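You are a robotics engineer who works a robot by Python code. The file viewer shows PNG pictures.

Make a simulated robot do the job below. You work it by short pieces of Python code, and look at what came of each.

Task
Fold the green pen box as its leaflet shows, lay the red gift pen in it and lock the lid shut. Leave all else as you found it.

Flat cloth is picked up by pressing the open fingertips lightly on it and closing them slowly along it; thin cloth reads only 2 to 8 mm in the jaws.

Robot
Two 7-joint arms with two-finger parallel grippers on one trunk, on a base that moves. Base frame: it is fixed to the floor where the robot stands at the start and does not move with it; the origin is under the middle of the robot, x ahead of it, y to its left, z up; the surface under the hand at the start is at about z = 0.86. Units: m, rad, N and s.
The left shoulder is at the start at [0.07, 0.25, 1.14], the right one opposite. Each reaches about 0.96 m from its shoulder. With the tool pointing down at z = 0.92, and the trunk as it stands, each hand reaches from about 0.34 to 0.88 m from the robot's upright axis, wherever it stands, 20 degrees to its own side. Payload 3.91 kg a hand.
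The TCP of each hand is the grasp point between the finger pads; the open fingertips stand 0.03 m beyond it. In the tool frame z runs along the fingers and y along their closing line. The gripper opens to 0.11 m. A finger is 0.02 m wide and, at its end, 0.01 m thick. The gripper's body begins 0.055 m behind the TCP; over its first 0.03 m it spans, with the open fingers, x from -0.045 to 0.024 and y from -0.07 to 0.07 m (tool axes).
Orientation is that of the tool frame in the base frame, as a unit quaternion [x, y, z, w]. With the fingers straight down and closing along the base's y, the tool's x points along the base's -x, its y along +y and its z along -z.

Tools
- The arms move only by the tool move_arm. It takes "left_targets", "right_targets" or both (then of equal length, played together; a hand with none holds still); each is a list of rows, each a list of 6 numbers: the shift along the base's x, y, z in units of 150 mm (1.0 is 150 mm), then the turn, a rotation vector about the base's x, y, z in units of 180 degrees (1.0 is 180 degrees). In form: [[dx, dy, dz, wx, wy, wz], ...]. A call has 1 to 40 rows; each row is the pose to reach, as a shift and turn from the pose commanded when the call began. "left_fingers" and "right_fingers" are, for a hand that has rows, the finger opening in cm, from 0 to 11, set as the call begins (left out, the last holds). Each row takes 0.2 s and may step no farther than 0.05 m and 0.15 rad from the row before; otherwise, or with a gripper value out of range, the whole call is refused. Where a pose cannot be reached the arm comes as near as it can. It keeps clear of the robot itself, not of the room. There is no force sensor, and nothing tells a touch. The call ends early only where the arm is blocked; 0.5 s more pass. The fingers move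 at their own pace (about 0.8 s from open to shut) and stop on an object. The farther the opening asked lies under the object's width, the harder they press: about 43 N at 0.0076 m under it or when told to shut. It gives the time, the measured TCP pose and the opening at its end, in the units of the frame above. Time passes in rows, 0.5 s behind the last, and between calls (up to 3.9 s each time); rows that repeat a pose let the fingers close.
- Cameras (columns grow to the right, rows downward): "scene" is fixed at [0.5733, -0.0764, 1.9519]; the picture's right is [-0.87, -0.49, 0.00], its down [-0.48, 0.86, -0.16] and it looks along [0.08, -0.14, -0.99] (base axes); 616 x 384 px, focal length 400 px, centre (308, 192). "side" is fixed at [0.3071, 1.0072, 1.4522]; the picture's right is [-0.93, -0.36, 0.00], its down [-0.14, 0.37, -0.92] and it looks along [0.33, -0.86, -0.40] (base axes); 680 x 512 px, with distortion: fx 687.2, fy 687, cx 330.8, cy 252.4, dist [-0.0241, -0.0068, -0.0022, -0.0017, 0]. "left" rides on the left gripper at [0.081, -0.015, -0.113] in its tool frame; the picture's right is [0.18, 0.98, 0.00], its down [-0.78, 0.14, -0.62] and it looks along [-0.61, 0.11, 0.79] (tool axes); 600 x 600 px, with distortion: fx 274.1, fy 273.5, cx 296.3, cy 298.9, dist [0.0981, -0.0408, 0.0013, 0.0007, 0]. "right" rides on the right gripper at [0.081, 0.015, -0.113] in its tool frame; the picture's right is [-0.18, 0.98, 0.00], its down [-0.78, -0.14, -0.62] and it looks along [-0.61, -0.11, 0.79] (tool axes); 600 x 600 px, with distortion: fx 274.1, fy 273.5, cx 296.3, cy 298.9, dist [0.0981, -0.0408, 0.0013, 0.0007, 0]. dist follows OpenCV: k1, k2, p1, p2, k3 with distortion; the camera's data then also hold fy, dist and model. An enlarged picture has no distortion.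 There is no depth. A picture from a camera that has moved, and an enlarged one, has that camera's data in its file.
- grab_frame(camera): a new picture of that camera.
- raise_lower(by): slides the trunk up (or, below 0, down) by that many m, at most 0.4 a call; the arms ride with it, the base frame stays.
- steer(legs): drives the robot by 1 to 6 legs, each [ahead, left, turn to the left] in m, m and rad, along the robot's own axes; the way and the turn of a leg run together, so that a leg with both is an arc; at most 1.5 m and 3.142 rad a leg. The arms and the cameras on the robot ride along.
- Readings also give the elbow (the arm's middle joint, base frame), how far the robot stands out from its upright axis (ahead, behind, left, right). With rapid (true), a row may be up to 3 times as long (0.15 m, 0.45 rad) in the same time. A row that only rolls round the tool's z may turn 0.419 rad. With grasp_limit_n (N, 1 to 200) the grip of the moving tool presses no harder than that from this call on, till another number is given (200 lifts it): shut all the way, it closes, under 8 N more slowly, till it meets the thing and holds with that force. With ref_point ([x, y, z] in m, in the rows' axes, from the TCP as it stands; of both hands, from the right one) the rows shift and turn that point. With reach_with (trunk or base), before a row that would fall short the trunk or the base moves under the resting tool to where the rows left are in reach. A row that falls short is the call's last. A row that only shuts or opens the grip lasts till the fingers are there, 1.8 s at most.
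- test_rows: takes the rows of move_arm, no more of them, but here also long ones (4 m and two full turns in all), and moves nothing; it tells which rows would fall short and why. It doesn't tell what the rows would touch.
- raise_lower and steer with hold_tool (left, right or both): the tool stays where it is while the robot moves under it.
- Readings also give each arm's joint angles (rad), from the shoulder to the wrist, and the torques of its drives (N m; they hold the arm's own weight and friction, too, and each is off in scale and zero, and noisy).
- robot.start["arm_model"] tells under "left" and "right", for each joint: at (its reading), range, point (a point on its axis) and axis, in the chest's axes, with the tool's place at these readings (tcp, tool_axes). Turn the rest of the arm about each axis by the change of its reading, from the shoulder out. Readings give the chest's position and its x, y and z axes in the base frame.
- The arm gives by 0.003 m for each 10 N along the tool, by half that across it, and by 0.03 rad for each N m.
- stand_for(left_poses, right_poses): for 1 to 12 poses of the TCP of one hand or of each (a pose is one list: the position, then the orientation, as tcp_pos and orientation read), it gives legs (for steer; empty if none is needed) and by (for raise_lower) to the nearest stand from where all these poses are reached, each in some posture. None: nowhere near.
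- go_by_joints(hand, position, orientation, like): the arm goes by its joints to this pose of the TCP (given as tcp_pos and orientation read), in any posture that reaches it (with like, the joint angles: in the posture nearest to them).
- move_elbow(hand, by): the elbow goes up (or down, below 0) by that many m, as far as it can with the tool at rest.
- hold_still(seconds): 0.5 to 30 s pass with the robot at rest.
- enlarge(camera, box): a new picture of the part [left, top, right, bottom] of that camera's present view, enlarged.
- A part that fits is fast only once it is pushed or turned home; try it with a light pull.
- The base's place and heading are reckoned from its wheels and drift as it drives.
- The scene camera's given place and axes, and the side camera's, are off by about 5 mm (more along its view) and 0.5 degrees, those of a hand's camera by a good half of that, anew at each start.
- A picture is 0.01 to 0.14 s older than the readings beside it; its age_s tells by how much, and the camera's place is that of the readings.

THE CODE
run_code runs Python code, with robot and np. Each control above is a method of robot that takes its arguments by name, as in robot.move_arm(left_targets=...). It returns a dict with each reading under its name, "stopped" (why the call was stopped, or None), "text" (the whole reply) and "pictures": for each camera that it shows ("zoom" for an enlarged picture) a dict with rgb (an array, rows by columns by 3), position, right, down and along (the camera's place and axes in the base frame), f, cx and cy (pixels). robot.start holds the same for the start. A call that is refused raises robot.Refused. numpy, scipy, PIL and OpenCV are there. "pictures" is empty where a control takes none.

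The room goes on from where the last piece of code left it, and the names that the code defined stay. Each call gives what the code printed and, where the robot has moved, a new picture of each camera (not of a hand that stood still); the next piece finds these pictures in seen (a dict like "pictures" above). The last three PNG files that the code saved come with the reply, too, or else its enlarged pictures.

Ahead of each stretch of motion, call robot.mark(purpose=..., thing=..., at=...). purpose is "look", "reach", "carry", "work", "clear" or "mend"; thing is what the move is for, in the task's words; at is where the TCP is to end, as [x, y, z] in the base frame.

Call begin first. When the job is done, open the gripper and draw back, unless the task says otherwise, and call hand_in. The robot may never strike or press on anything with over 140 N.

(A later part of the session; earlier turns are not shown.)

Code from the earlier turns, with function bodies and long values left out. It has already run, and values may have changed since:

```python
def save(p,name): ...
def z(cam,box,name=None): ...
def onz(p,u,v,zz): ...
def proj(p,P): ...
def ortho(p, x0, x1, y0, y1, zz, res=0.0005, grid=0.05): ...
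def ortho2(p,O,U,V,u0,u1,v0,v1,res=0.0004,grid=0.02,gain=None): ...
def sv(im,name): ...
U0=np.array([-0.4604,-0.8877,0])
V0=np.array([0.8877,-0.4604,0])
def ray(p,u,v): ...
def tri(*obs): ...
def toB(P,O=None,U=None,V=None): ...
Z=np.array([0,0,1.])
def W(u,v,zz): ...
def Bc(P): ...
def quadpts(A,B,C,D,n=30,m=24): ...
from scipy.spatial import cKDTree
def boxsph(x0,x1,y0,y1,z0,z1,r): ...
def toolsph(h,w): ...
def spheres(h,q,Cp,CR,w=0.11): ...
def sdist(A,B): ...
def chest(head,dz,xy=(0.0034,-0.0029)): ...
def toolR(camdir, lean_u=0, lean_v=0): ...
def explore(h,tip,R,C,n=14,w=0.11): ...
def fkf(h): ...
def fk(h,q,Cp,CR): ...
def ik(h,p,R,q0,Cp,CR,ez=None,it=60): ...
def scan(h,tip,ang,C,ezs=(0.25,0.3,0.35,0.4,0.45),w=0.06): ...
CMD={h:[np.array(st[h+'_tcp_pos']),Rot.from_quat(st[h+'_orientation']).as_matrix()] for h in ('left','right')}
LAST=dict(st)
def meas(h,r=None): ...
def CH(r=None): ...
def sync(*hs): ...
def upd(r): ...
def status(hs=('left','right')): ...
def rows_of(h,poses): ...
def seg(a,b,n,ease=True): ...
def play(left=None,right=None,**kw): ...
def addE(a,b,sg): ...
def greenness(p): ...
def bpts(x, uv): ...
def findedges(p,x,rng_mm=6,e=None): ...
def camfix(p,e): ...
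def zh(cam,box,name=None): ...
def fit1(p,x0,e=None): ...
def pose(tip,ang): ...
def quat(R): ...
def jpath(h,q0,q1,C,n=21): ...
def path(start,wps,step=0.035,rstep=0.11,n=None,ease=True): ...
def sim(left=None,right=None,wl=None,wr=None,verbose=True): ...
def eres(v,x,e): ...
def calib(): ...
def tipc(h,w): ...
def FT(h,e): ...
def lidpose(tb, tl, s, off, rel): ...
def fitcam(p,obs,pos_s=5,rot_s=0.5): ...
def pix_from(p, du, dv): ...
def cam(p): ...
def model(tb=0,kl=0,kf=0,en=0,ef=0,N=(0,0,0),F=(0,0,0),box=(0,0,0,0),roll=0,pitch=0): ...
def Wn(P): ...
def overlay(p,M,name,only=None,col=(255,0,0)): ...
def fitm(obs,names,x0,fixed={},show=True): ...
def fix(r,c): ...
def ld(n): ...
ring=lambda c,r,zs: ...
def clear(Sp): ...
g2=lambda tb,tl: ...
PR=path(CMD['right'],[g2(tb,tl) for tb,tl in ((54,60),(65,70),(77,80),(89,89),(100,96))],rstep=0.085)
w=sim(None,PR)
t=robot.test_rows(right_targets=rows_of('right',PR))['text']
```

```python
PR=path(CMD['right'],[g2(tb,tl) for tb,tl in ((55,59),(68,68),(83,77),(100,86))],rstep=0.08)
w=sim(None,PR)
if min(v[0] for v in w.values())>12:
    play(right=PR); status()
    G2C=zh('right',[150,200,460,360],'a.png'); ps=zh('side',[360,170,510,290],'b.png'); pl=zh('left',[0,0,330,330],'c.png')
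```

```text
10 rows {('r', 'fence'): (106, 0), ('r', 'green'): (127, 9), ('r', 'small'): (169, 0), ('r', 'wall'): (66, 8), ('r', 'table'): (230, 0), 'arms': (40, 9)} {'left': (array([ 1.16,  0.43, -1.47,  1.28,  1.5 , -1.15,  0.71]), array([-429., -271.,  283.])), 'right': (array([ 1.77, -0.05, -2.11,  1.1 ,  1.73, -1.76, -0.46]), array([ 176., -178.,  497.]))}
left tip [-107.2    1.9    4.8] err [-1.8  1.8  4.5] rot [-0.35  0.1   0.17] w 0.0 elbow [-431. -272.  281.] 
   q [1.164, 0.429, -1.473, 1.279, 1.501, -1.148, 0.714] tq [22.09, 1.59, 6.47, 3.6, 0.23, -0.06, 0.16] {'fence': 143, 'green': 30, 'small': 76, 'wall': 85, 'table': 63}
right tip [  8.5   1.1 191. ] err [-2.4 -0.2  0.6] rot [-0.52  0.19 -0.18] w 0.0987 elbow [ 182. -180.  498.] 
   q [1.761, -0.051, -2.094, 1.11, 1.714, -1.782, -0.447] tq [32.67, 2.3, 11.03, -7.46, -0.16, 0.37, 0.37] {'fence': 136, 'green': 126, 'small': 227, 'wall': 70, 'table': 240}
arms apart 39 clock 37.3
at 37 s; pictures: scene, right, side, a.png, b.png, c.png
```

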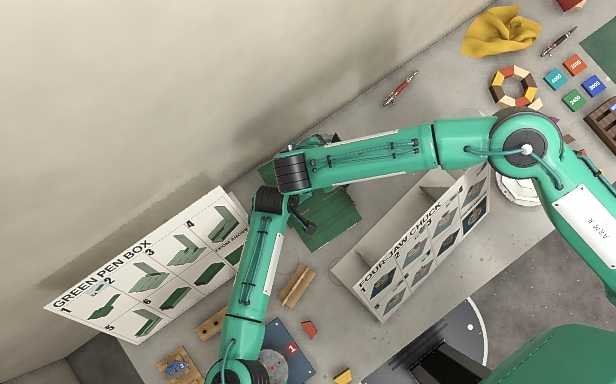

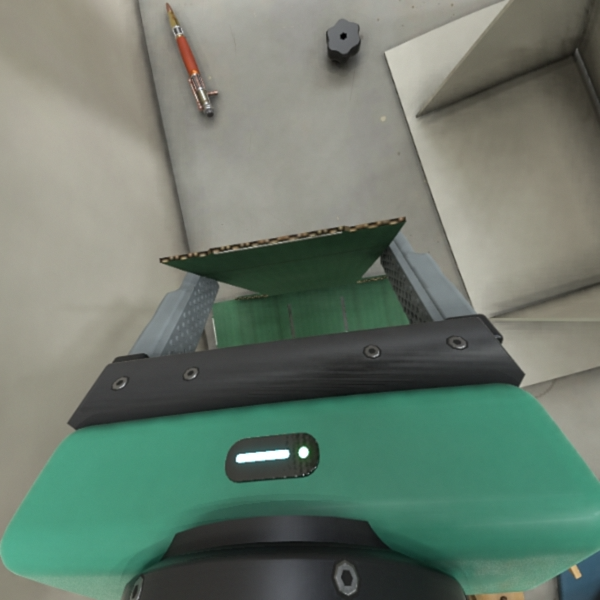

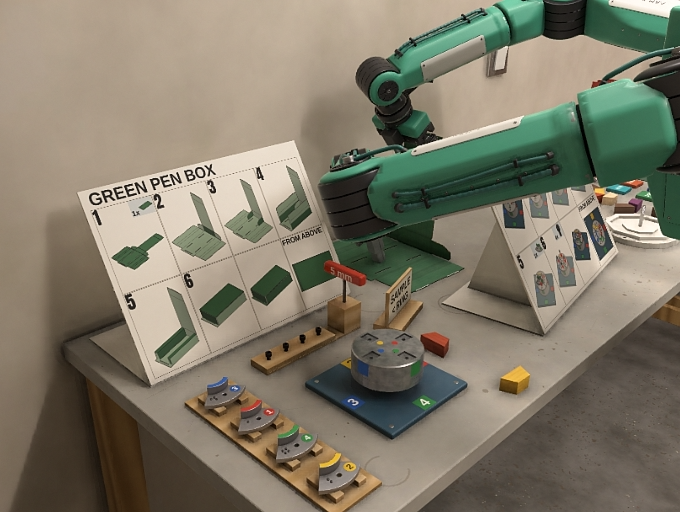

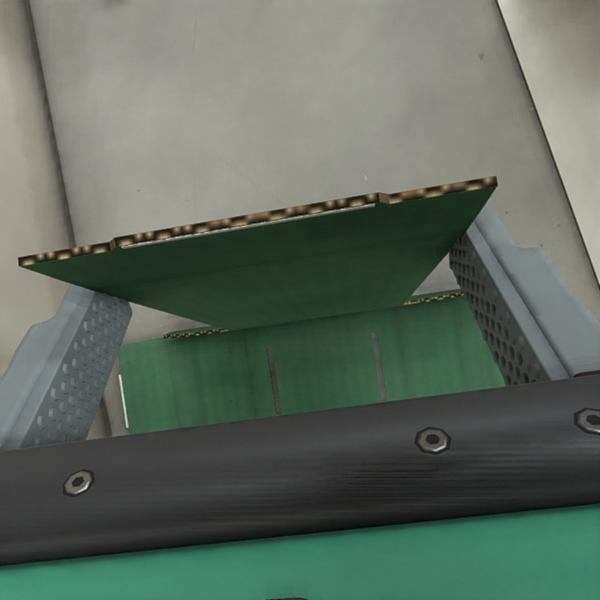

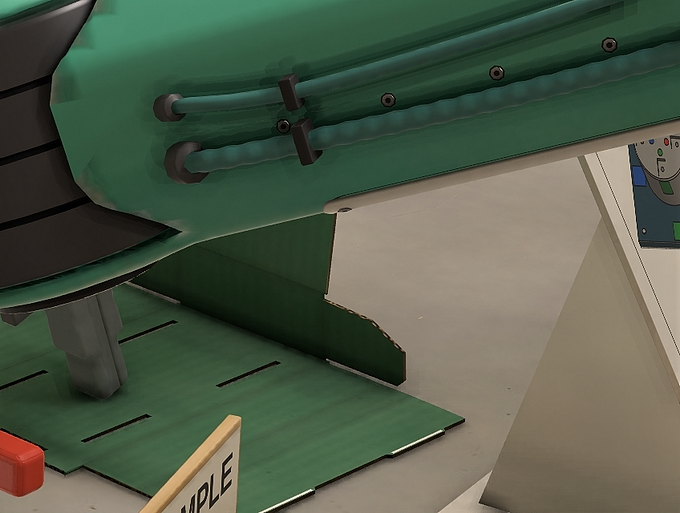

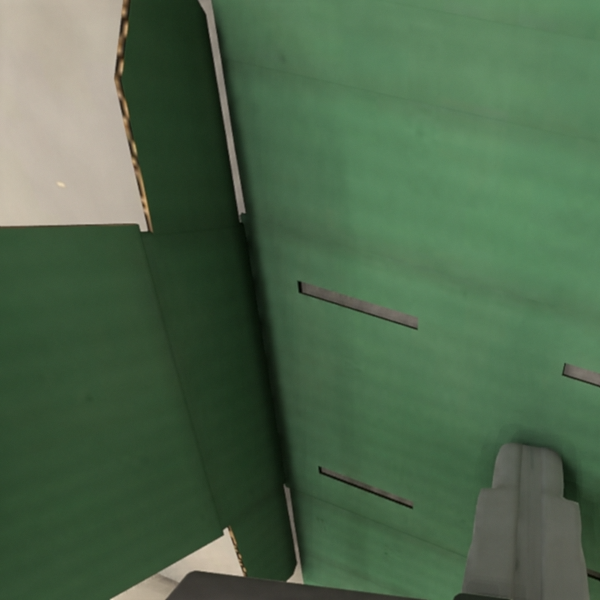

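```python
obs=[(pl,'lid',3,(138,224)),(pl,'lid',0,(226,529)),(pl,'earN',4,(124,78)),(pl,'slot1-1',1,(301,293)),(pl,'slot11',1,(321,473)),(ps,'lid',3,(324,296)),(ps,'earN',3,(401,353)),(ps,'earN',2,(401,383)),(ps,'inN',10,(465,419))]
M,s_=fitm(obs,['tb','bu','bv','bz'],[90,0,1.5,0])
robot.mark(purpose="work",thing="back wall of the green pen box",at=g2(70,68)[0].tolist())
PR=path(CMD['right'],[g2(84,76),g2(70,68)],rstep=0.08)
play(right=PR)
robot.mark(purpose="reach",thing="lid of the green pen box, from behind",at=g2(70,68)[0].tolist())
p_,R_=CMD['right']; tip=Bc(p_+0.03*R_[:,2]); print(tip)
PR=[tuple(CMD['right'])]+path(CMD['right'],[pose(tip+np.array([8,0,-4]),(0,0,0))],n=4)
play(right=PR,right_fingers=11); status()
ps=zh('side',[360,120,530,290],'b.png'); pl=zh('left',[0,0,330,330],'c.png'); pr=zh('right',[130,150,480,360],'a.png')
```

```text
{'tb': np.float64(97.8), 'bu': np.float64(-2.1), 'bv': np.float64(1.2), 'bz': np.float64(0.3)} res [[0.6, -0.5], [-0.3, 2.6], [-0.8, 0.9], [0.5, -0.5], [0.1, -3.4], [-0.1, -0.4], [0.3, 0.3], [0.6, -0.9], [-1.6, 0.7]]
[ 76.1304   1.3    175.8667]
left tip [-107.     1.7    4.6] err [-1.7  1.7  4.3] rot [-0.22  0.18  0.15] w 0.0 elbow [-424. -273.  287.] 
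   q [1.162, 0.429, -1.473, 1.278, 1.501, -1.148, 0.712] tq [22.48, 0.93, 6.22, 3.18, 0.13, 0.17, 0.05] {'fence': 144, 'green': 30, 'small': 77, 'wall': 84, 'table': 64}
right tip [ 83.1   0.5 172. ] err [-1.2 -0.7  0.1] rot [-0.12  0.2  -0.07] w 0.1098 elbow [ 381. -196.  490.] 
   q [1.749, 0.471, -1.934, 1.508, 1.747, -1.306, -0.518] tq [31.7, 0.21, 13.7, -5.56, -0.12, -0.12, 0.4] {'fence': 116, 'green': 297, 'small': 217, 'wall': 73, 'table': 259}
arms apart 158 clock 40.4
at 40 s; pictures: scene, right, side, b.png, c.png, a.png
```

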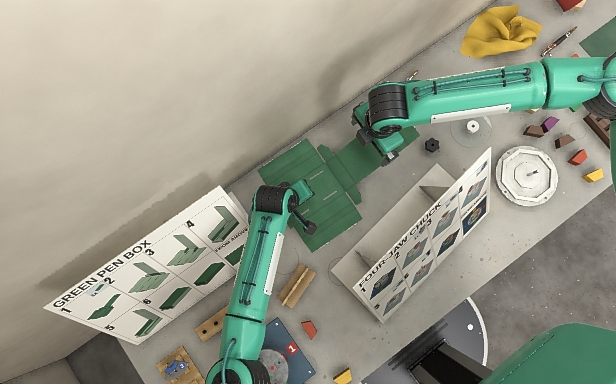

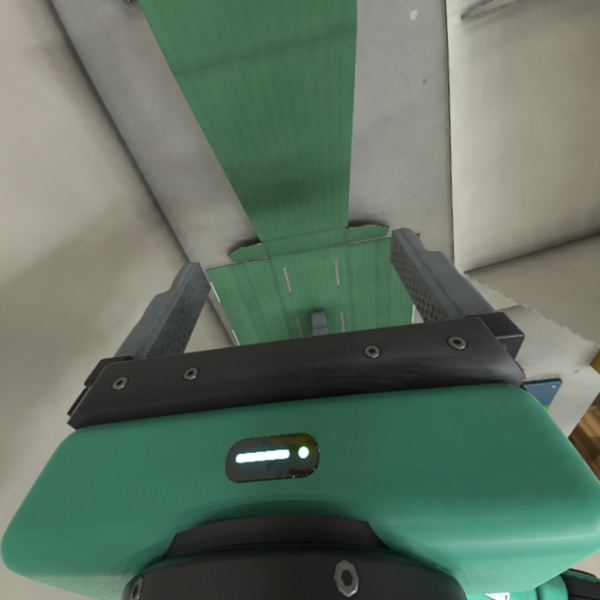

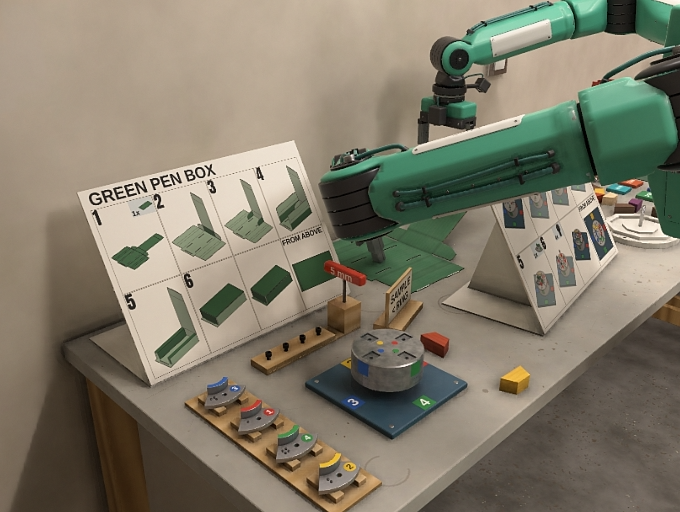

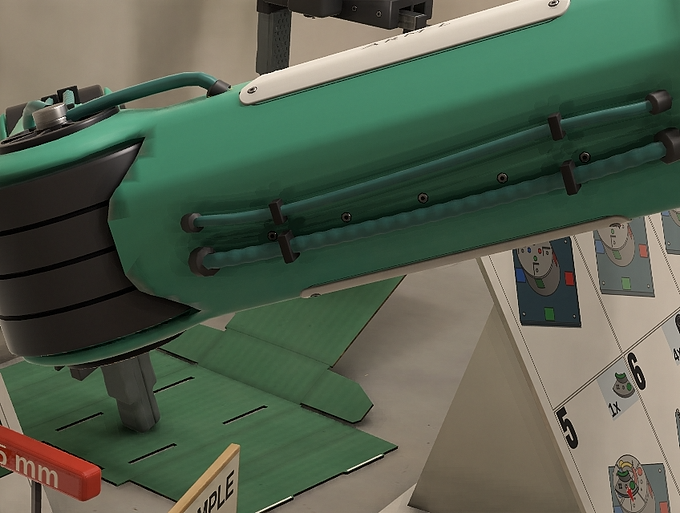

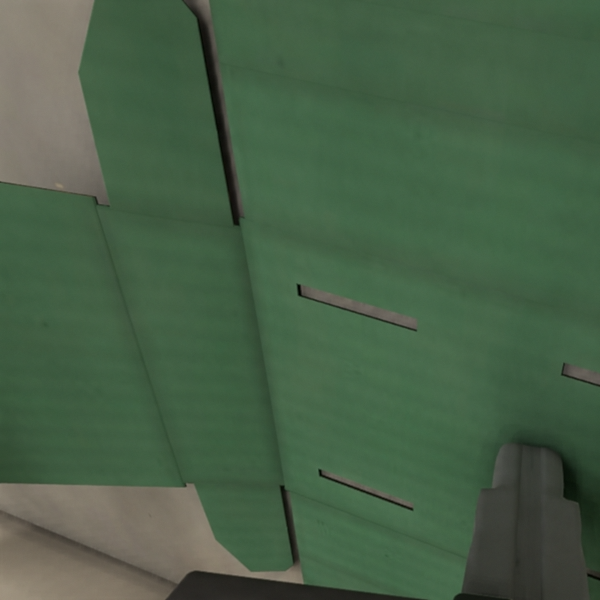

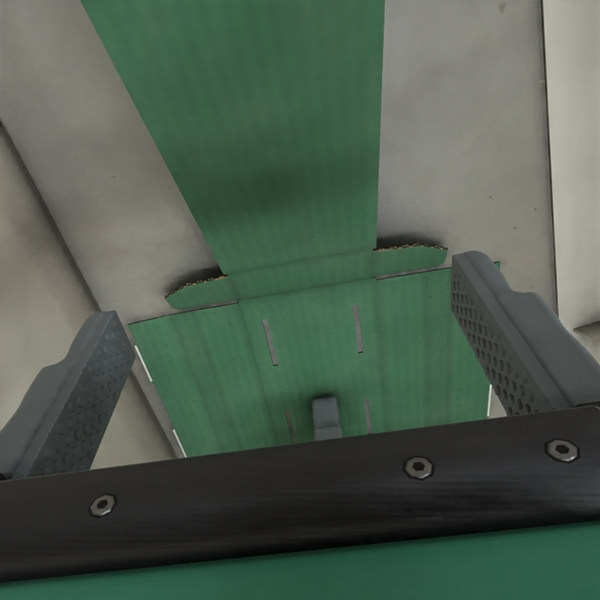

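```python
def sp(c):
    p=dict(seen[c]); p['cam']=c
    if c in('left','right'): p['Rt']=meas(c)[1]; p['tcp']=meas(c)[0]
    return p
pr0=zh('right',[100,0,400,300],'a.png'); psc=zh('scene',[300,100,440,220],'b.png')
obs=[(pl,'lid',3,(95,197)),(pl,'lid',0,(184,486)),(pl,'earN',4,(79,72)),(pl,'slot1-1',1,(300,295)),(pl,'slot11',1,(321,475)),(ps,'lid',3,(330,368)),(ps,'lid',0,(224,329)),(ps,'earN',3,(372,403)),(ps,'inN',10,(398,446)),(sp('right'),'flap',0,(176,71)),(sp('right'),'flap',7,(356,29))]
M,s_=fitm(obs,['tb','kl','bu','bv','bz'],[35,0,0,1.5,0]); print(M['flap'])
overlay(pr0,M,'a.png'); overlay(psc,M,'b.png');
```

```text
{'tb': np.float64(31.2), 'kl': np.float64(0.2), 'bu': np.float64(-1.8), 'bv': np.float64(0.8), 'bz': np.float64(2.3)} res [[0.2, -0.1], [0.8, 0.8], [1.3, 1.6], [0.3, 1.3], [-0.6, -1.7], [1.4, -1.4], [1.5, -1.6], [0.3, -0.2], [-1.1, -0.7], [0.9, 0.9], [2.4, -1.5]]
[[179.3533  50.817  112.4651]
 [210.5294  48.817  131.4467]
 [210.5294  28.817  131.4467]
 [212.921   26.317  132.9028]
 [212.921  -24.683  132.9028]
 [210.5294 -27.183  131.4467]
 [210.5294 -47.183  131.4467]
 [179.3533 -49.183  112.4651]]
at 40 s; pictures: a.png, b.png
```

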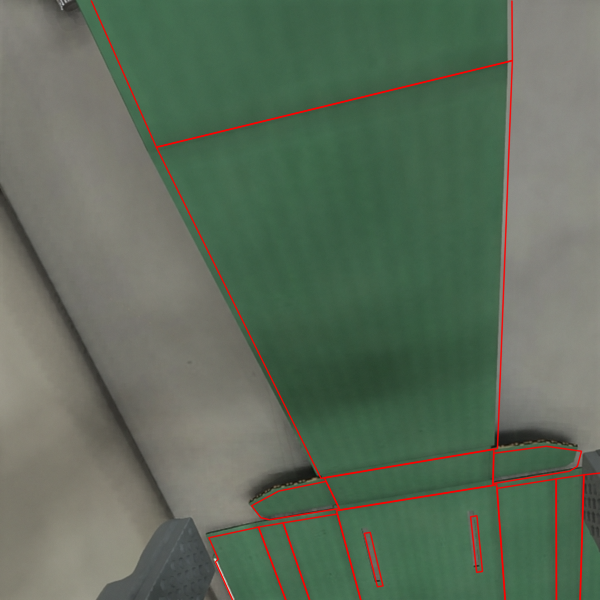

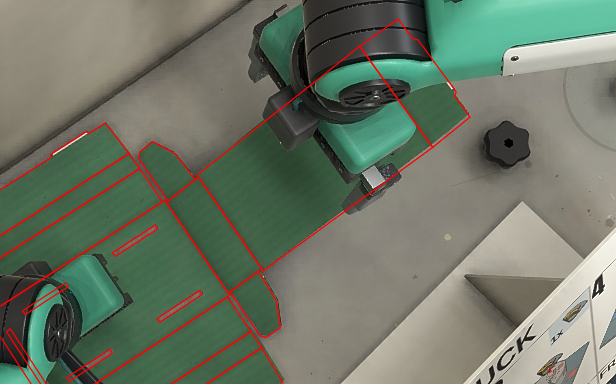

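```python
BX=[-1.0,1.2]; HZ=2.0
g3=lambda tb,tl,s=143.,off=5.: lidpose(tb,tl,s,off,108)
G=g3(31.2,31.4); print(Bc(G[0]+0.03*G[1][:,2]))
PR=path(CMD['right'],[pose((135,1.2,135),(0,40,0)),pose((155,1.2,107),(0,70,0)),G],step=0.03,rstep=0.115)
w=sim(None,PR,wr=0.11); print(robot.test_rows(right_targets=rows_of('right',PR))['text'])
PR2=PR+path(G,[g3(tb,tl) for tb,tl in ((42,44),(55,57),(72,70),(90,84))],rstep=0.085)
w=sim(None,PR2,wr=0.1); print(robot.test_rows(right_targets=rows_of('right',PR2))['text'])
C=CH(); q=np.array(LAST['right_joint angles'])
for P in PR2: q,e=ik('right',*P,q,*C); print(q.round(2),Bc(fk('right',q,*C)[2][3]).round())
```

```text
[150.5258   1.2    100.1981]
14 rows {('r', 'fence'): (81, 6), ('r', 'green'): (313, 0), ('r', 'small'): (39, 13), ('r', 'wall'): (71, 0), ('r', 'table'): (26, 13), 'arms': (166, 0)} {'left': (array([ 1.16,  0.43, -1.47,  1.28,  1.5 , -1.15,  0.71]), array([-429., -271.,  284.])), 'right': (array([ 0.95,  0.84, -1.3 ,  1.26,  2.72, -1.04, -1.81]), array([ 510., -317.,  273.]))}
every row is in reach
27 rows {('r', 'fence'): (71, 20), ('r', 'green'): (262, 26), ('r', 'small'): (39, 13), ('r', 'wall'): (70, 25), ('r', 'table'): (26, 13), 'arms': (96, 26)} {'left': (array([ 1.16,  0.43, -1.47,  1.28,  1.5 , -1.15,  0.71]), array([-429., -271.,  284.])), 'right': (array([ 1.69,  0.52, -1.87,  1.51,  1.94, -0.98, -0.64]), array([ 398., -200.,  468.]))}
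every row is in reach
[ 1.73  0.52 -1.92  1.52  1.76 -1.26 -0.56] [ 400. -202.  480.]
[ 1.7   0.58 -1.89  1.54  1.77 -1.2  -0.6 ] [ 420. -210.  470.]
[ 1.67  0.64 -1.86  1.55  1.8  -1.14 -0.65] [ 440. -220.  459.]
[ 1.63  0.7  -1.83  1.56  1.84 -1.08 -0.73] [ 460. -232.  444.]
[ 1.57  0.76 -1.79  1.56  1.9  -1.02 -0.82] [ 479. -245.  428.]
[ 1.51  0.81 -1.74  1.56  1.98 -0.97 -0.93] [ 495. -258.  411.]
[ 1.44  0.85 -1.69  1.54  2.07 -0.93 -1.05] [ 508. -271.  392.]
[ 1.35  0.88 -1.62  1.51  2.18 -0.91 -1.19] [ 517. -282.  373.]
[ 1.27  0.9  -1.56  1.47  2.3  -0.91 -1.33] [ 523. -293.  354.]
[ 1.19  0.9  -1.49  1.43  2.41 -0.92 -1.46] [ 525. -302.  335.]
[ 1.11  0.9  -1.43  1.39  2.51 -0.95 -1.58] [ 525. -308.  317.]
[ 1.04  0.89 -1.37  1.34  2.6  -0.98 -1.67] [ 521. -313.  300.]
[ 0.99  0.87 -1.33  1.3   2.67 -1.02 -1.75] [ 516. -316.  285.]
[ 0.95  0.84 -1.3   1.26  2.72 -1.04 -1.81] [ 510. -317.  273.]
[ 0.98  0.86 -1.33  1.3   2.68 -1.01 -1.75] [ 514. -314.  283.]
[ 1.03  0.87 -1.36  1.35  2.62 -0.97 -1.68] [ 517. -310.  296.]
[ 1.1   0.88 -1.41  1.4   2.55 -0.93 -1.59] [ 518. -304.  311.]
[ 1.17  0.88 -1.46  1.44  2.47 -0.89 -1.48] [ 518. -296.  328.]
[ 1.25  0.87 -1.53  1.48  2.39 -0.87 -1.37] [ 514. -287.  346.]
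[ 1.33  0.85 -1.59  1.51  2.3  -0.85 -1.24] [ 507. -275.  365.]
[ 1.41  0.81 -1.65  1.54  2.21 -0.85 -1.12] [ 497. -263.  384.]
[ 1.48  0.77 -1.71  1.55  2.14 -0.86 -1.  ] [ 484. -249.  403.]
[ 1.55  0.72 -1.76  1.56  2.07 -0.88 -0.9 ] [ 467. -236.  421.]
[ 1.6   0.67 -1.8   1.55  2.02 -0.9  -0.81] [ 449. -225.  436.]
[ 1.64  0.61 -1.83  1.54  1.99 -0.93 -0.74] [ 431. -214.  450.]
[ 1.67  0.56 -1.85  1.53  1.96 -0.96 -0.68] [ 413. -206.  460.]
[ 1.69  0.52 -1.87  1.51  1.94 -0.98 -0.64] [ 398. -200.  468.]
at 40 s; pictures: scene, side
```

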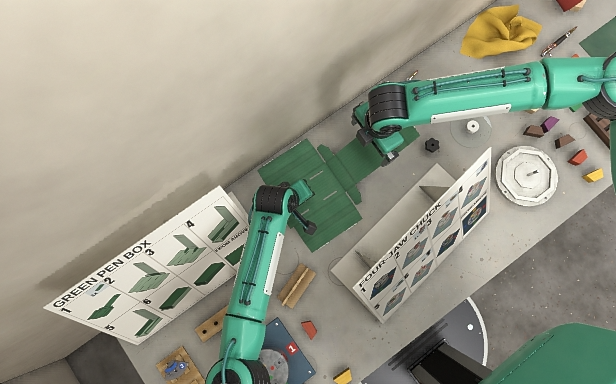

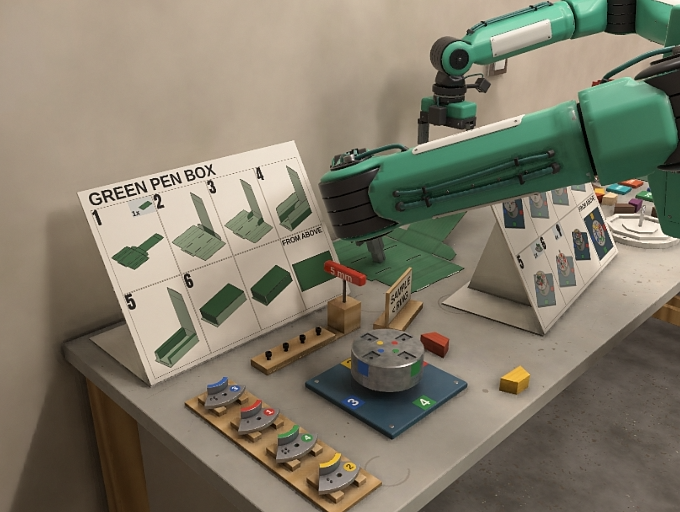

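```python
BX=[-1.0,2.2]
G=g3(31.2,31.4)
PR=path(CMD['right'],[pose((135,2.2,135),(0,40,0)),pose((155,2.2,107),(0,70,0)),G],step=0.03,rstep=0.115)
robot.mark(purpose="reach",thing="lid of the green pen box, from behind",at=G[0].tolist())
play(right=PR); status()
pr=zh('right',[130,180,480,380],'a.png'); psc=zh('scene',[340,80,460,190],'b.png')
```

```text
left tip [-106.8    1.6    4.5] err [-1.4  1.7  4.3] rot [-0.11  0.13  0.03] w 0.0 elbow [-427. -273.  284.] 
   q [1.166, 0.431, -1.473, 1.279, 1.503, -1.154, 0.714] tq [22.5, -0.34, 6.69, 3.01, 0.26, 0.53, 0.06] {'fence': 144, 'green': 30, 'small': 77, 'wall': 84, 'table': 64}
right tip [150.3   2.8  99. ] err [-0.2  0.6 -1.2] rot [-0.05  0.17 -0.  ] w 0.1098 elbow [ 507. -328.  250.] 
   q [0.862, 0.826, -1.138, 1.276, 2.59, -1.068, -1.721] tq [26.2, 6.73, 12.06, 1.26, 0.83, -0.07, 0.46] {'fence': 101, 'green': 411, 'small': 40, 'wall': 78, 'table': 28}
arms apart 227 clock 43.6
at 44 s; pictures: scene, right, side, a.png, b.png
```

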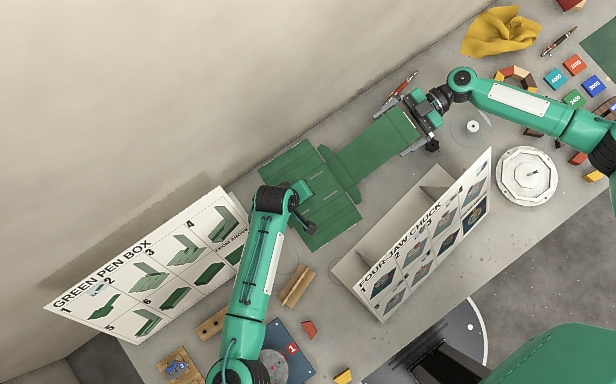

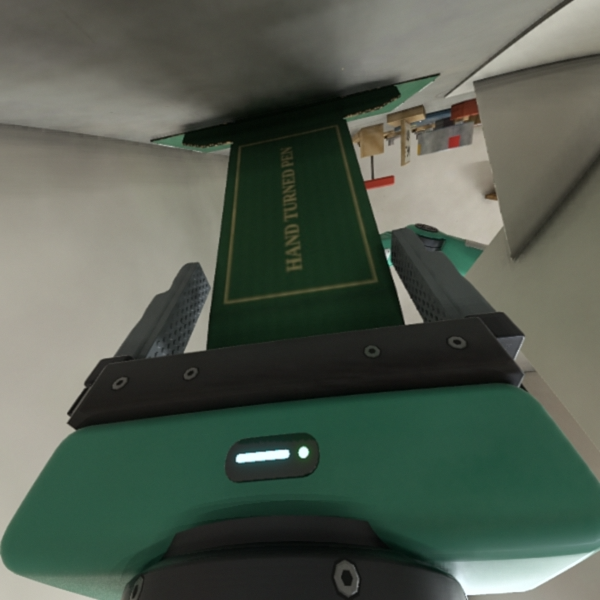

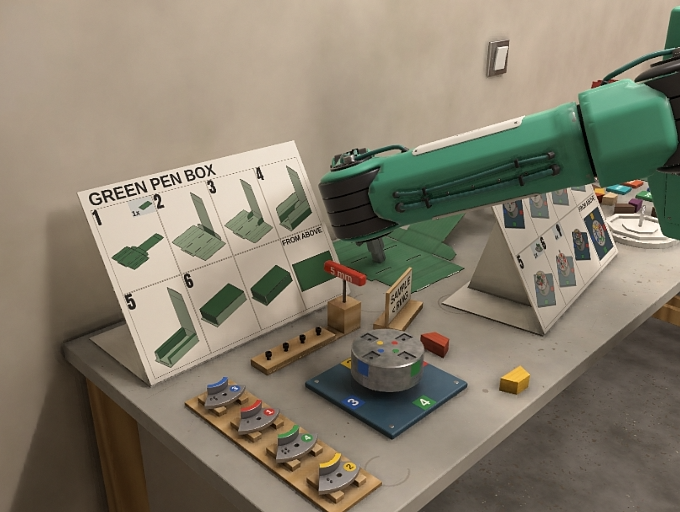

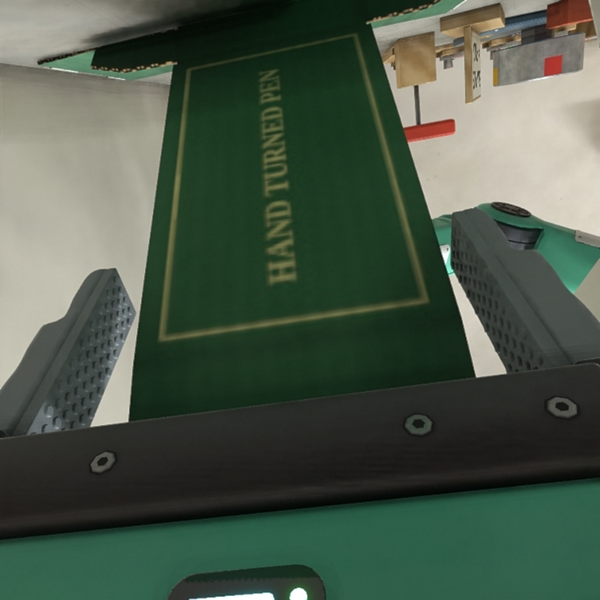

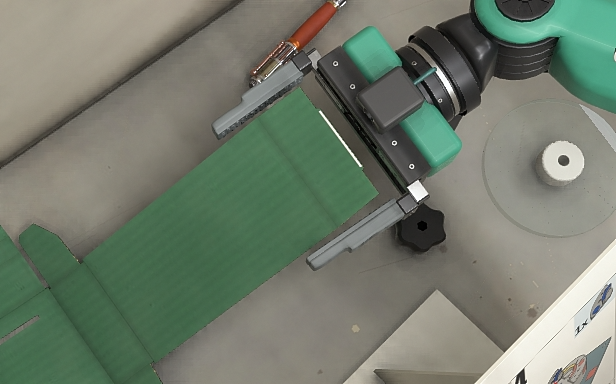

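```python
robot.mark(purpose="reach",thing="lid of the green pen box, from behind",at=CMD['right'][0].tolist())
play(right=[tuple(CMD['right'])]*3,right_fingers=9.0,grasp_limit_n=42); print(LAST['right_gripper_width'])
g3=lambda tb,tl,s=142.3,off=4.2: lidpose(tb,tl,s,off,108)
PR=path(CMD['right'],[g3(tb,tl) for tb,tl in ((41,44),(54,57),(71,71),(90,84))],rstep=0.085)
w=sim(None,PR)
if LAST['right_gripper_width']>0.096 and min(v[0] for v in w.values())>12:
    robot.mark(purpose="work",thing="back wall of the green pen box",at=PR[-1][0].tolist())
    play(right=PR); status()
    pr=zh('right',[130,60,480,350],'a.png'); ps=zh('side',[360,170,510,290],'b.png'); pl=zh('left',[0,0,330,330],'c.png')
```

```text
0.099
13 rows {('r', 'fence'): (63, 7), ('r', 'green'): (263, 12), ('r', 'small'): (46, 0), ('r', 'wall'): (69, 11), ('r', 'table'): (41, 0), 'arms': (96, 12)} {'left': (array([ 1.17,  0.43, -1.47,  1.28,  1.5 , -1.15,  0.71]), array([-429., -271.,  283.])), 'right': (array([ 1.56,  0.54, -1.68,  1.51,  1.8 , -1.1 , -0.6 ]), array([ 406., -202.,  424.]))}
left tip [-106.5    2.5    5. ] err [-1.1  2.4  4.7] rot [-0.24  0.09  0.28] w 0.0 elbow [-429. -275.  286.] 
   q [1.164, 0.429, -1.473, 1.279, 1.501, -1.148, 0.714] tq [22.12, 0.51, 6.47, 3.38, 0.39, 0.1, 0.12] {'fence': 142, 'green': 32, 'small': 79, 'wall': 86, 'table': 66}
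right tip [ 10.4   2.3 182.3] err [ 0.6 -0.1  0.8] rot [-0.27 -0.2  -0.08] w 0.099 elbow [ 407. -207.  408.] 
   q [1.501, 0.546, -1.581, 1.524, 1.726, -1.159, -0.572] tq [32.33, 0.91, 14.93, -2.46, 0.68, 0.68, 0.57] {'fence': 77, 'green': 261, 'small': 247, 'wall': 73, 'table': 256}
arms apart 96 clock 48.3
at 48 s; pictures: scene, right, side, a.png, b.png, c.png
```

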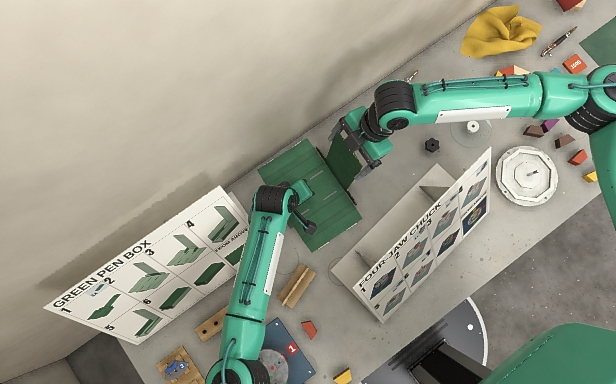

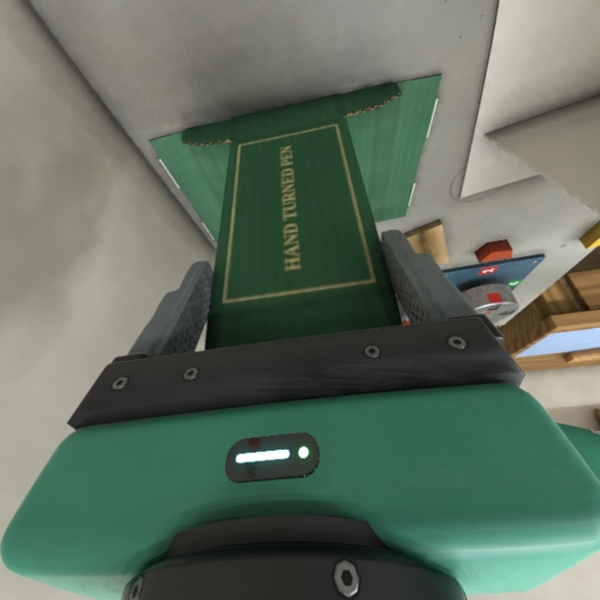

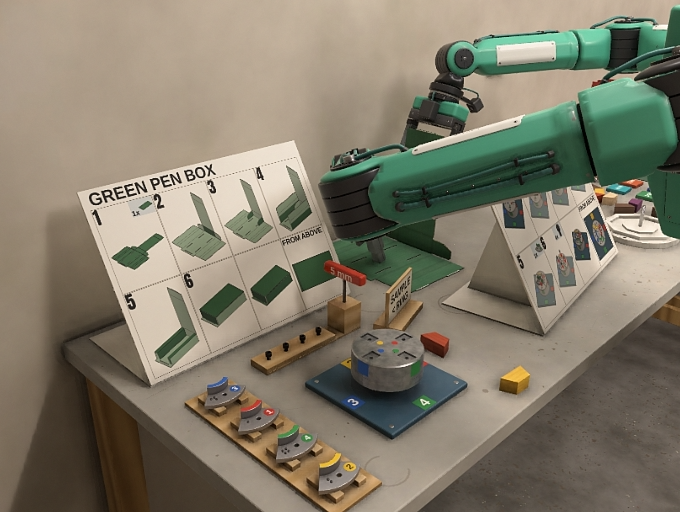

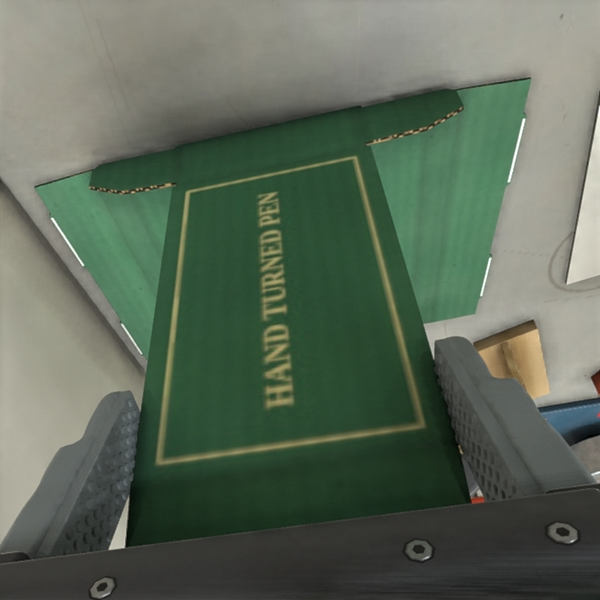

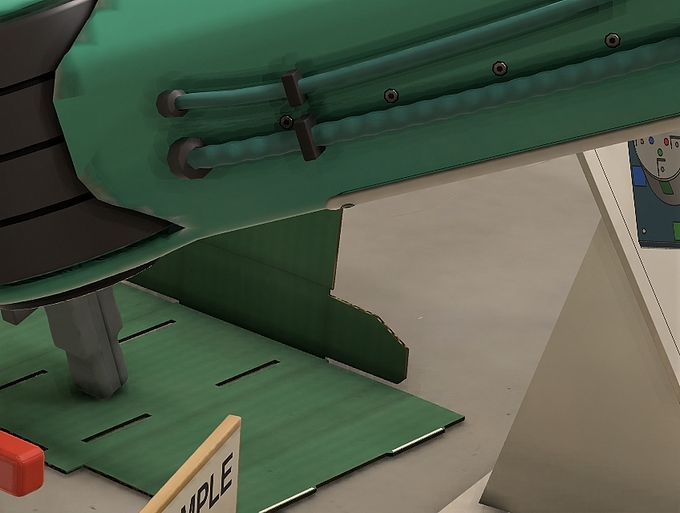

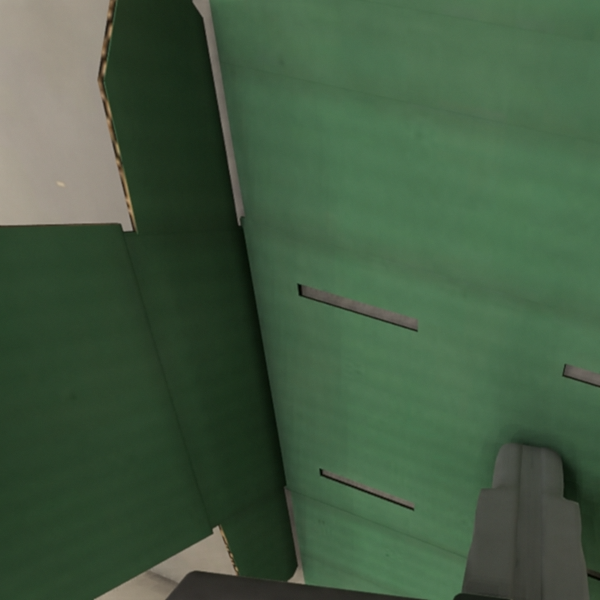

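```python
def toolsph(h,w):
    s=-1 if h=='left' else 1
    L=boxsph(-0.024,0.024,-0.058,0.058,-0.072,-0.055,0.008)+boxsph(-0.027,0.027,-0.058,0.058,-0.105,-0.072,0.01)+boxsph(-0.047,-0.02,-0.022,0.022,-0.10,-0.058,0.009)
    L+=[[0,0,zz,0.036] for zz in (-0.11,-0.13,-0.15)]+[[0.088,s*0.015,-0.123,0.024]]+[[x,s*0.01,-0.13,0.008] for x in (0.04,0.05,0.06,0.07)]
    for sg in (-1,1):
        a,b=sorted((sg*w/2,sg*(w/2+0.010))); L+=boxsph(-0.01,0.01,a,b,0.0,0.03,0.005)
        a,b=sorted((sg*w/2,sg*(w/2+0.016))); L+=boxsph(-0.012,0.012,a,b,-0.068,0.002,0.007)
    return np.array(L)
obs=[(pl,'lid',3,(121,223)),(pl,'lid',0,(215,528)),(pl,'earN',4,(108,78)),(pl,'slot1-1',1,(301,296)),(pl,'slot11',1,(322,476)),(ps,'lid',3,(330,291)),(ps,'earN',3,(405,348)),(ps,'inN',10,(464,417)),(pr,'inN',10,(530,79)),(pr,'inF',10,(35,186)),(pr,'inN',1,(475,314))]
M,s_=fitm(obs,['tb','bu','bv','bz','byaw'],[90,0,1.5,0,0])
def setlid(tb=90,tl=84,bu=-2,bv=2.2):
    M=model(tb,tl-tb,box=(bu,bv,0,2)); P=np.vstack([quadpts(*Wn(M['lid']),40,24),quadpts(*Wn(M['flap'][[0,1,6,7]]),8,24)]); global LIDT; LIDT=cKDTree(P)
setlid()
def lidclear(P,w=0.0,h='left'):
    T=toolsph(h,w); out=[]
    for p,R in P:
        X=T[:,:3]@R.T+p; d=(LIDT.query(X)[0]-T[:,3]).min(); wr=p-0.19*R[:,2]; d=min(d,LIDT.query(wr)[0]-0.056); out.append(int(round(d*1000)))
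    return out
U_,V_=-2.0,2.2
def earpose(sg,e,rho,camdir,lu,lv,zt,extra=0):
    # puts the closed fingertip block against the ear's outer face
    er=np.radians(e); d=np.array([-np.sin(er),sg*np.cos(er),0]); n=np.array([np.cos(er),sg*np.sin(er),0])
    R=toolR(camdir,lu,lv); Rb=np.array([U0,V0,Z])@R
    pts=np.array([[x,y_,-s] for x in(-10,10) for y_ in(-10,10) for s in np.arange(0,34,2.)])@Rb.T
    pts=pts[pts[:,2]+zt<=30]; k=np.argmin(pts@n); w_=np.exp(-(pts@n-(pts@n).min())/2.5); c=(w_@pts)/w_.sum()
    tip=np.array([U_,V_+sg*48,0])+d*(rho-c@d)+n*(2+extra-(pts@n).min()); tip[2]=zt
    return pose(tip,(camdir,lu,lv))
EN=[earpose(-1,0,42,-100,-8,-6,11,5),earpose(-1,25,39,-120,-12,-4,11),earpose(-1,55,36,-145,-16,0,11),earpose(-1,85,34,-170,-19,0,11),earpose(-1,115,33,-180,-20,0,11),earpose(-1,145,33,-180,-20,0,11),earpose(-1,170,33,-180,-20,0,11)]
tipof=lambda P: Bc(P[0]+0.03*P[1][:,2]).round(1)
for P in EN: print(tipof(P))
t0=tipof(EN[0])
APP=path(CMD['left'],[pose((-100,-15,25),(-90,-18,0)),pose((-45,-95,52),(-95,-12,-4)),pose((t0[0]-2,t0[1]-3,48),(-100,-8,-6)),EN[0]],step=0.03)
SW=path(EN[0],EN[1:],step=0.014,rstep=0.14)
print(lidclear(APP),lidclear(SW)); w=sim(APP+SW,None)
```

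```text
{'tb': np.float64(90.9), 'bu': np.float64(-0.4), 'bv': np.float64(1.4), 'bz': np.float64(-0.1), 'byaw': np.float64(0.0)} res [[0.6, -0.1], [-0.8, 2.6], [-0.7, 1.8], [-0.2, -0.4], [-1.1, -3.7], [0.9, 0.4], [0.9, 1.6], [-0.2, 1.5], [0.5, 0.6], [-0.3, 1.5], [-0.4, 0.1]]
[ 19.3 -82.1  11. ]
[ -1.5 -83.1  11. ]
[-19.8 -76.8  11. ]
[-32.2 -61.8  11. ]
[-39.6 -44.9  11. ]
[-31.5 -30.6  11. ]
[-19.7 -20.1  11. ]
[84, 77, 63, 45, 39, 40, 11, 1, -1, -2] [-2, 0, 3, 5, 8, 11, 14, 18, 22, 25, 31, 33, 27, 20, 14]
25 rows {('l', 'fence'): (29, 8), ('l', 'green'): (44, 0), ('l', 'small'): (58, 18), ('l', 'wall'): (91, 0), ('l', 'table'): (80, 0), 'arms': (-9, 9)} {'left': (array([ 1.24,  0.29, -1.62,  1.28,  1.53, -1.07, -0.69]), array([-378., -243.,  304.])), 'right': (array([ 1.5 ,  0.55, -1.58,  1.52,  1.73, -1.16, -0.57]), array([ 407., -205.,  407.]))}
at 48 s; pictures: none, as the robot has not moved
```

```python
U_,V_=-0.8,1.8; setlid(90,84,U_,V_)
EN=[earpose(-1,0,45,-112,-23,-8,12,5),earpose(-1,25,41,-128,-23,-5,12),earpose(-1,55,37,-150,-22,-2,12),earpose(-1,85,34,-170,-21,0,11),earpose(-1,115,33,-180,-20,0,11),earpose(-1,145,33,-180,-20,0,11),earpose(-1,170,33,-180,-20,0,11)]
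for P in EN: print(tipof(P))
t0=tipof(EN[0])
APP=path(CMD['left'],[pose((-100,-12,22),(-91,-20,0)),pose((-35,-88,52),(-105,-22,-5)),pose((t0[0]-8,t0[1]-3,46),(-112,-23,-8)),pose((t0[0]-1,t0[1],28),(-112,-23,-8)),EN[0]],step=0.028)
SW=path(EN[0],EN[1:],step=0.014,rstep=0.14)
print(lidclear(APP),lidclear(SW)); w=sim(APP+SW,None); print([tipof(P).tolist() for P in APP])
```

```text
[ 28.3 -84.2  12. ]
[  4.7 -83.9  12. ]
[-14.3 -76.3  12. ]
[-30.6 -62.2  11. ]
[-38.4 -45.3  11. ]
[-30.3 -31.   11. ]
[-18.5 -20.5  11. ]
[86, 81, 70, 55, 47, 43, 26, 13, 7, 5] [9, 12, 15, 17, 20, 22, 26, 29, 32, 34, 27, 20, 14]
23 rows {('l', 'fence'): (25, 9), ('l', 'green'): (40, 0), ('l', 'small'): (50, 16), ('l', 'wall'): (90, 0), ('l', 'table'): (69, 9), 'arms': (15, 7)} {'left': (array([ 1.24,  0.29, -1.62,  1.28,  1.53, -1.07, -0.69]), array([-377., -243.,  304.])), 'right': (array([ 1.5 ,  0.55, -1.58,  1.52,  1.73, -1.16, -0.57]), array([ 407., -205.,  407.]))}
[[-102.5, -7.0, 15.4], [-96.3, -18.5, 26.8], [-84.2, -36.5, 36.6], [-67.0, -58.2, 45.1], [-48.0, -78.1, 50.7], [-30.1, -89.9, 51.9], [-1.4, -91.0, 50.1], [20.1, -87.3, 46.1], [27.3, -84.2, 27.8], [28.3, -84.2, 12.0]]
at 48 s; pictures: none, as the robot has not moved
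```

```python
p_,R_=CMD['right']; HOLD=(p_+(-3.5*Z-0.8*U0)/1000,R_)
robot.mark(purpose="reach",thing="near ear of the green pen box",at=EN[0][0].tolist())
play(left=[tuple(CMD['left'])]+APP,right=[HOLD]); status()
pr=zh('right',[130,60,480,350],'a.png'); ps=zh('side',[360,170,510,290],'b.png')
```

```text
left tip [ 26.  -84.9  12.4] err [-2.3 -0.7  0.5] rot [0.04 0.13 0.14] w 0.0 elbow [-396. -262.  271.] 
   q [1.141, 0.342, -1.567, 1.588, 1.182, -1.016, 0.785] tq [24.79, -1.06, 9.48, 3.57, 0.16, 0.49, 0.12] {'fence': 21, 'green': 166, 'small': 96, 'wall': 196, 'table': 73}
right tip [  9.4   3.2 182.9] err [0.6 0.9 4.9] rot [ 0.08 -0.25 -0.26] w 0.099 elbow [ 407. -206.  406.] 
   q [1.496, 0.543, -1.578, 1.517, 1.73, -1.157, -0.576] tq [26.84, 0.5, 10.75, -2.88, 0.04, 0.19, 0.44] {'fence': 75, 'green': 259, 'small': 245, 'wall': 82, 'table': 255}
arms apart 31 clock 51.8
at 52 s; pictures: scene, left, side, a.png, b.png
```

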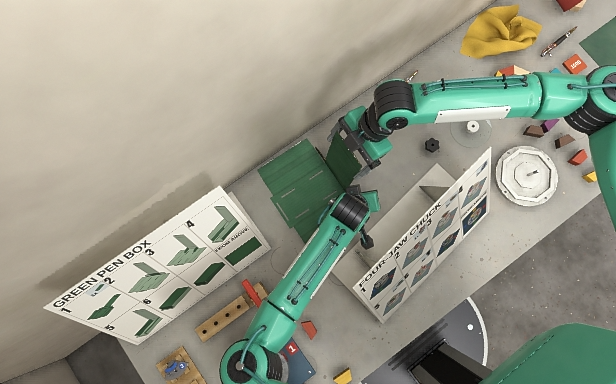

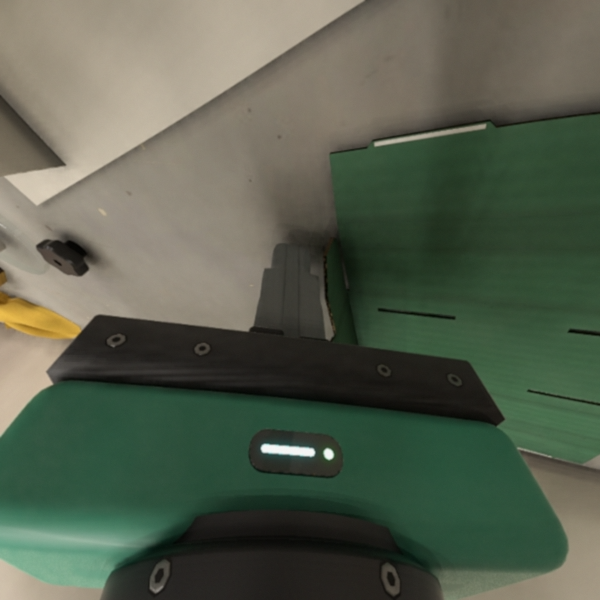

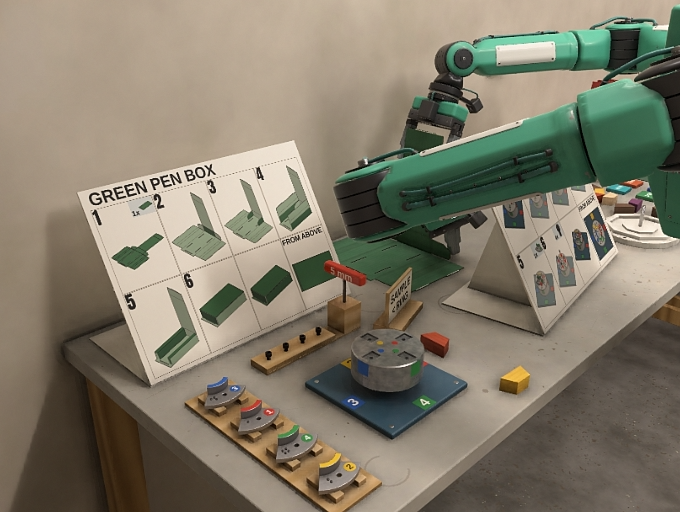

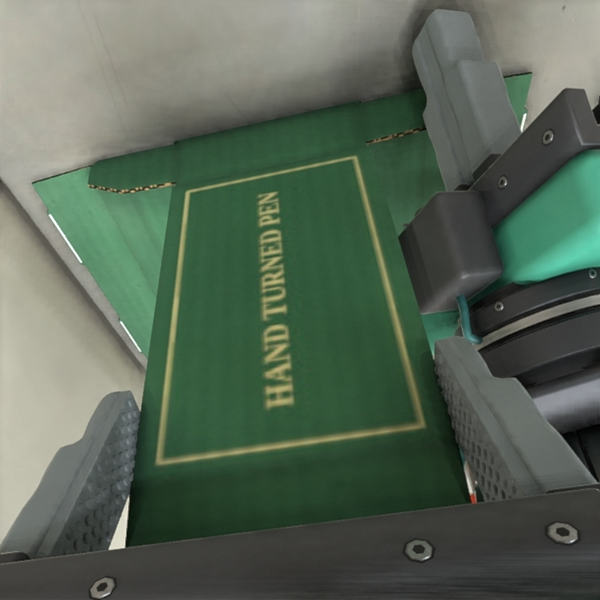

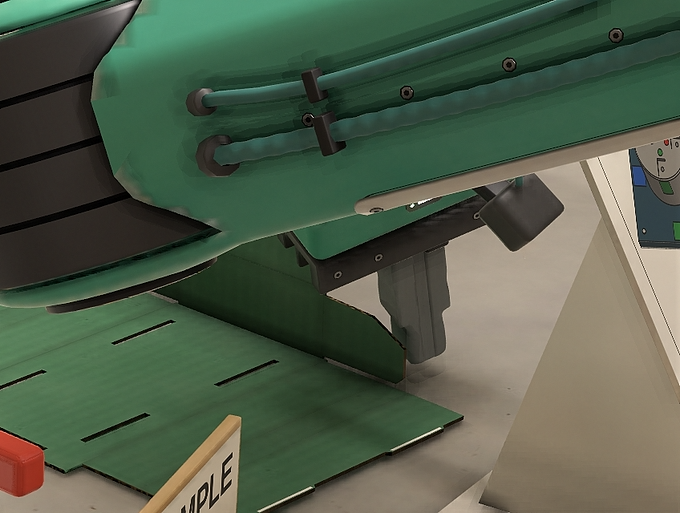

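```python
w=sim(SW,None)
robot.mark(purpose="work",thing="near ear of the green pen box",at=SW[-1][0].tolist())
play(left=SW); status()
pl=zh('left',[150,130,450,345],'a.png'); pr=zh('right',[130,60,480,350],'b.png'); ps=zh('side',[360,170,510,290],'c.png')
```

```text
13 rows {('l', 'fence'): (25, 0), ('l', 'green'): (75, 9), ('l', 'small'): (50, 6), ('l', 'wall'): (104, 12), ('l', 'table'): (70, 0), 'arms': (29, 0)} {'left': (array([ 1.24,  0.29, -1.61,  1.27,  1.52, -1.08, -0.7 ]), array([-376., -245.,  302.])), 'right': (array([ 1.5 ,  0.54, -1.58,  1.52,  1.73, -1.16, -0.58]), array([ 406., -206.,  406.]))}
left tip [-18.1 -19.7  12.9] err [0.5 0.9 1.9] rot [ 0.05  0.08 -0.36] w 0.0 elbow [-380. -247.  302.] 
   q [1.23, 0.298, -1.593, 1.3, 1.503, -1.086, -0.684] tq [26.17, -0.65, 9.42, 4.1, 0.23, 0.51, 0.22] {'fence': 92, 'green': 87, 'small': 109, 'wall': 109, 'table': 89}
right tip [  9.3   3.2 182.9] err [0.5 0.9 4.9] rot [ 0.16 -0.21 -0.14] w 0.099 elbow [ 407. -206.  406.] 
   q [1.496, 0.543, -1.578, 1.518, 1.728, -1.155, -0.574] tq [27.12, 0.65, 10.56, -2.29, 0.07, 0.1, 0.44] {'fence': 75, 'green': 259, 'small': 245, 'wall': 82, 'table': 255}
arms apart 46 clock 54.8
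at 55 s; pictures: scene, left, side, a.png, b.png, c.png
```

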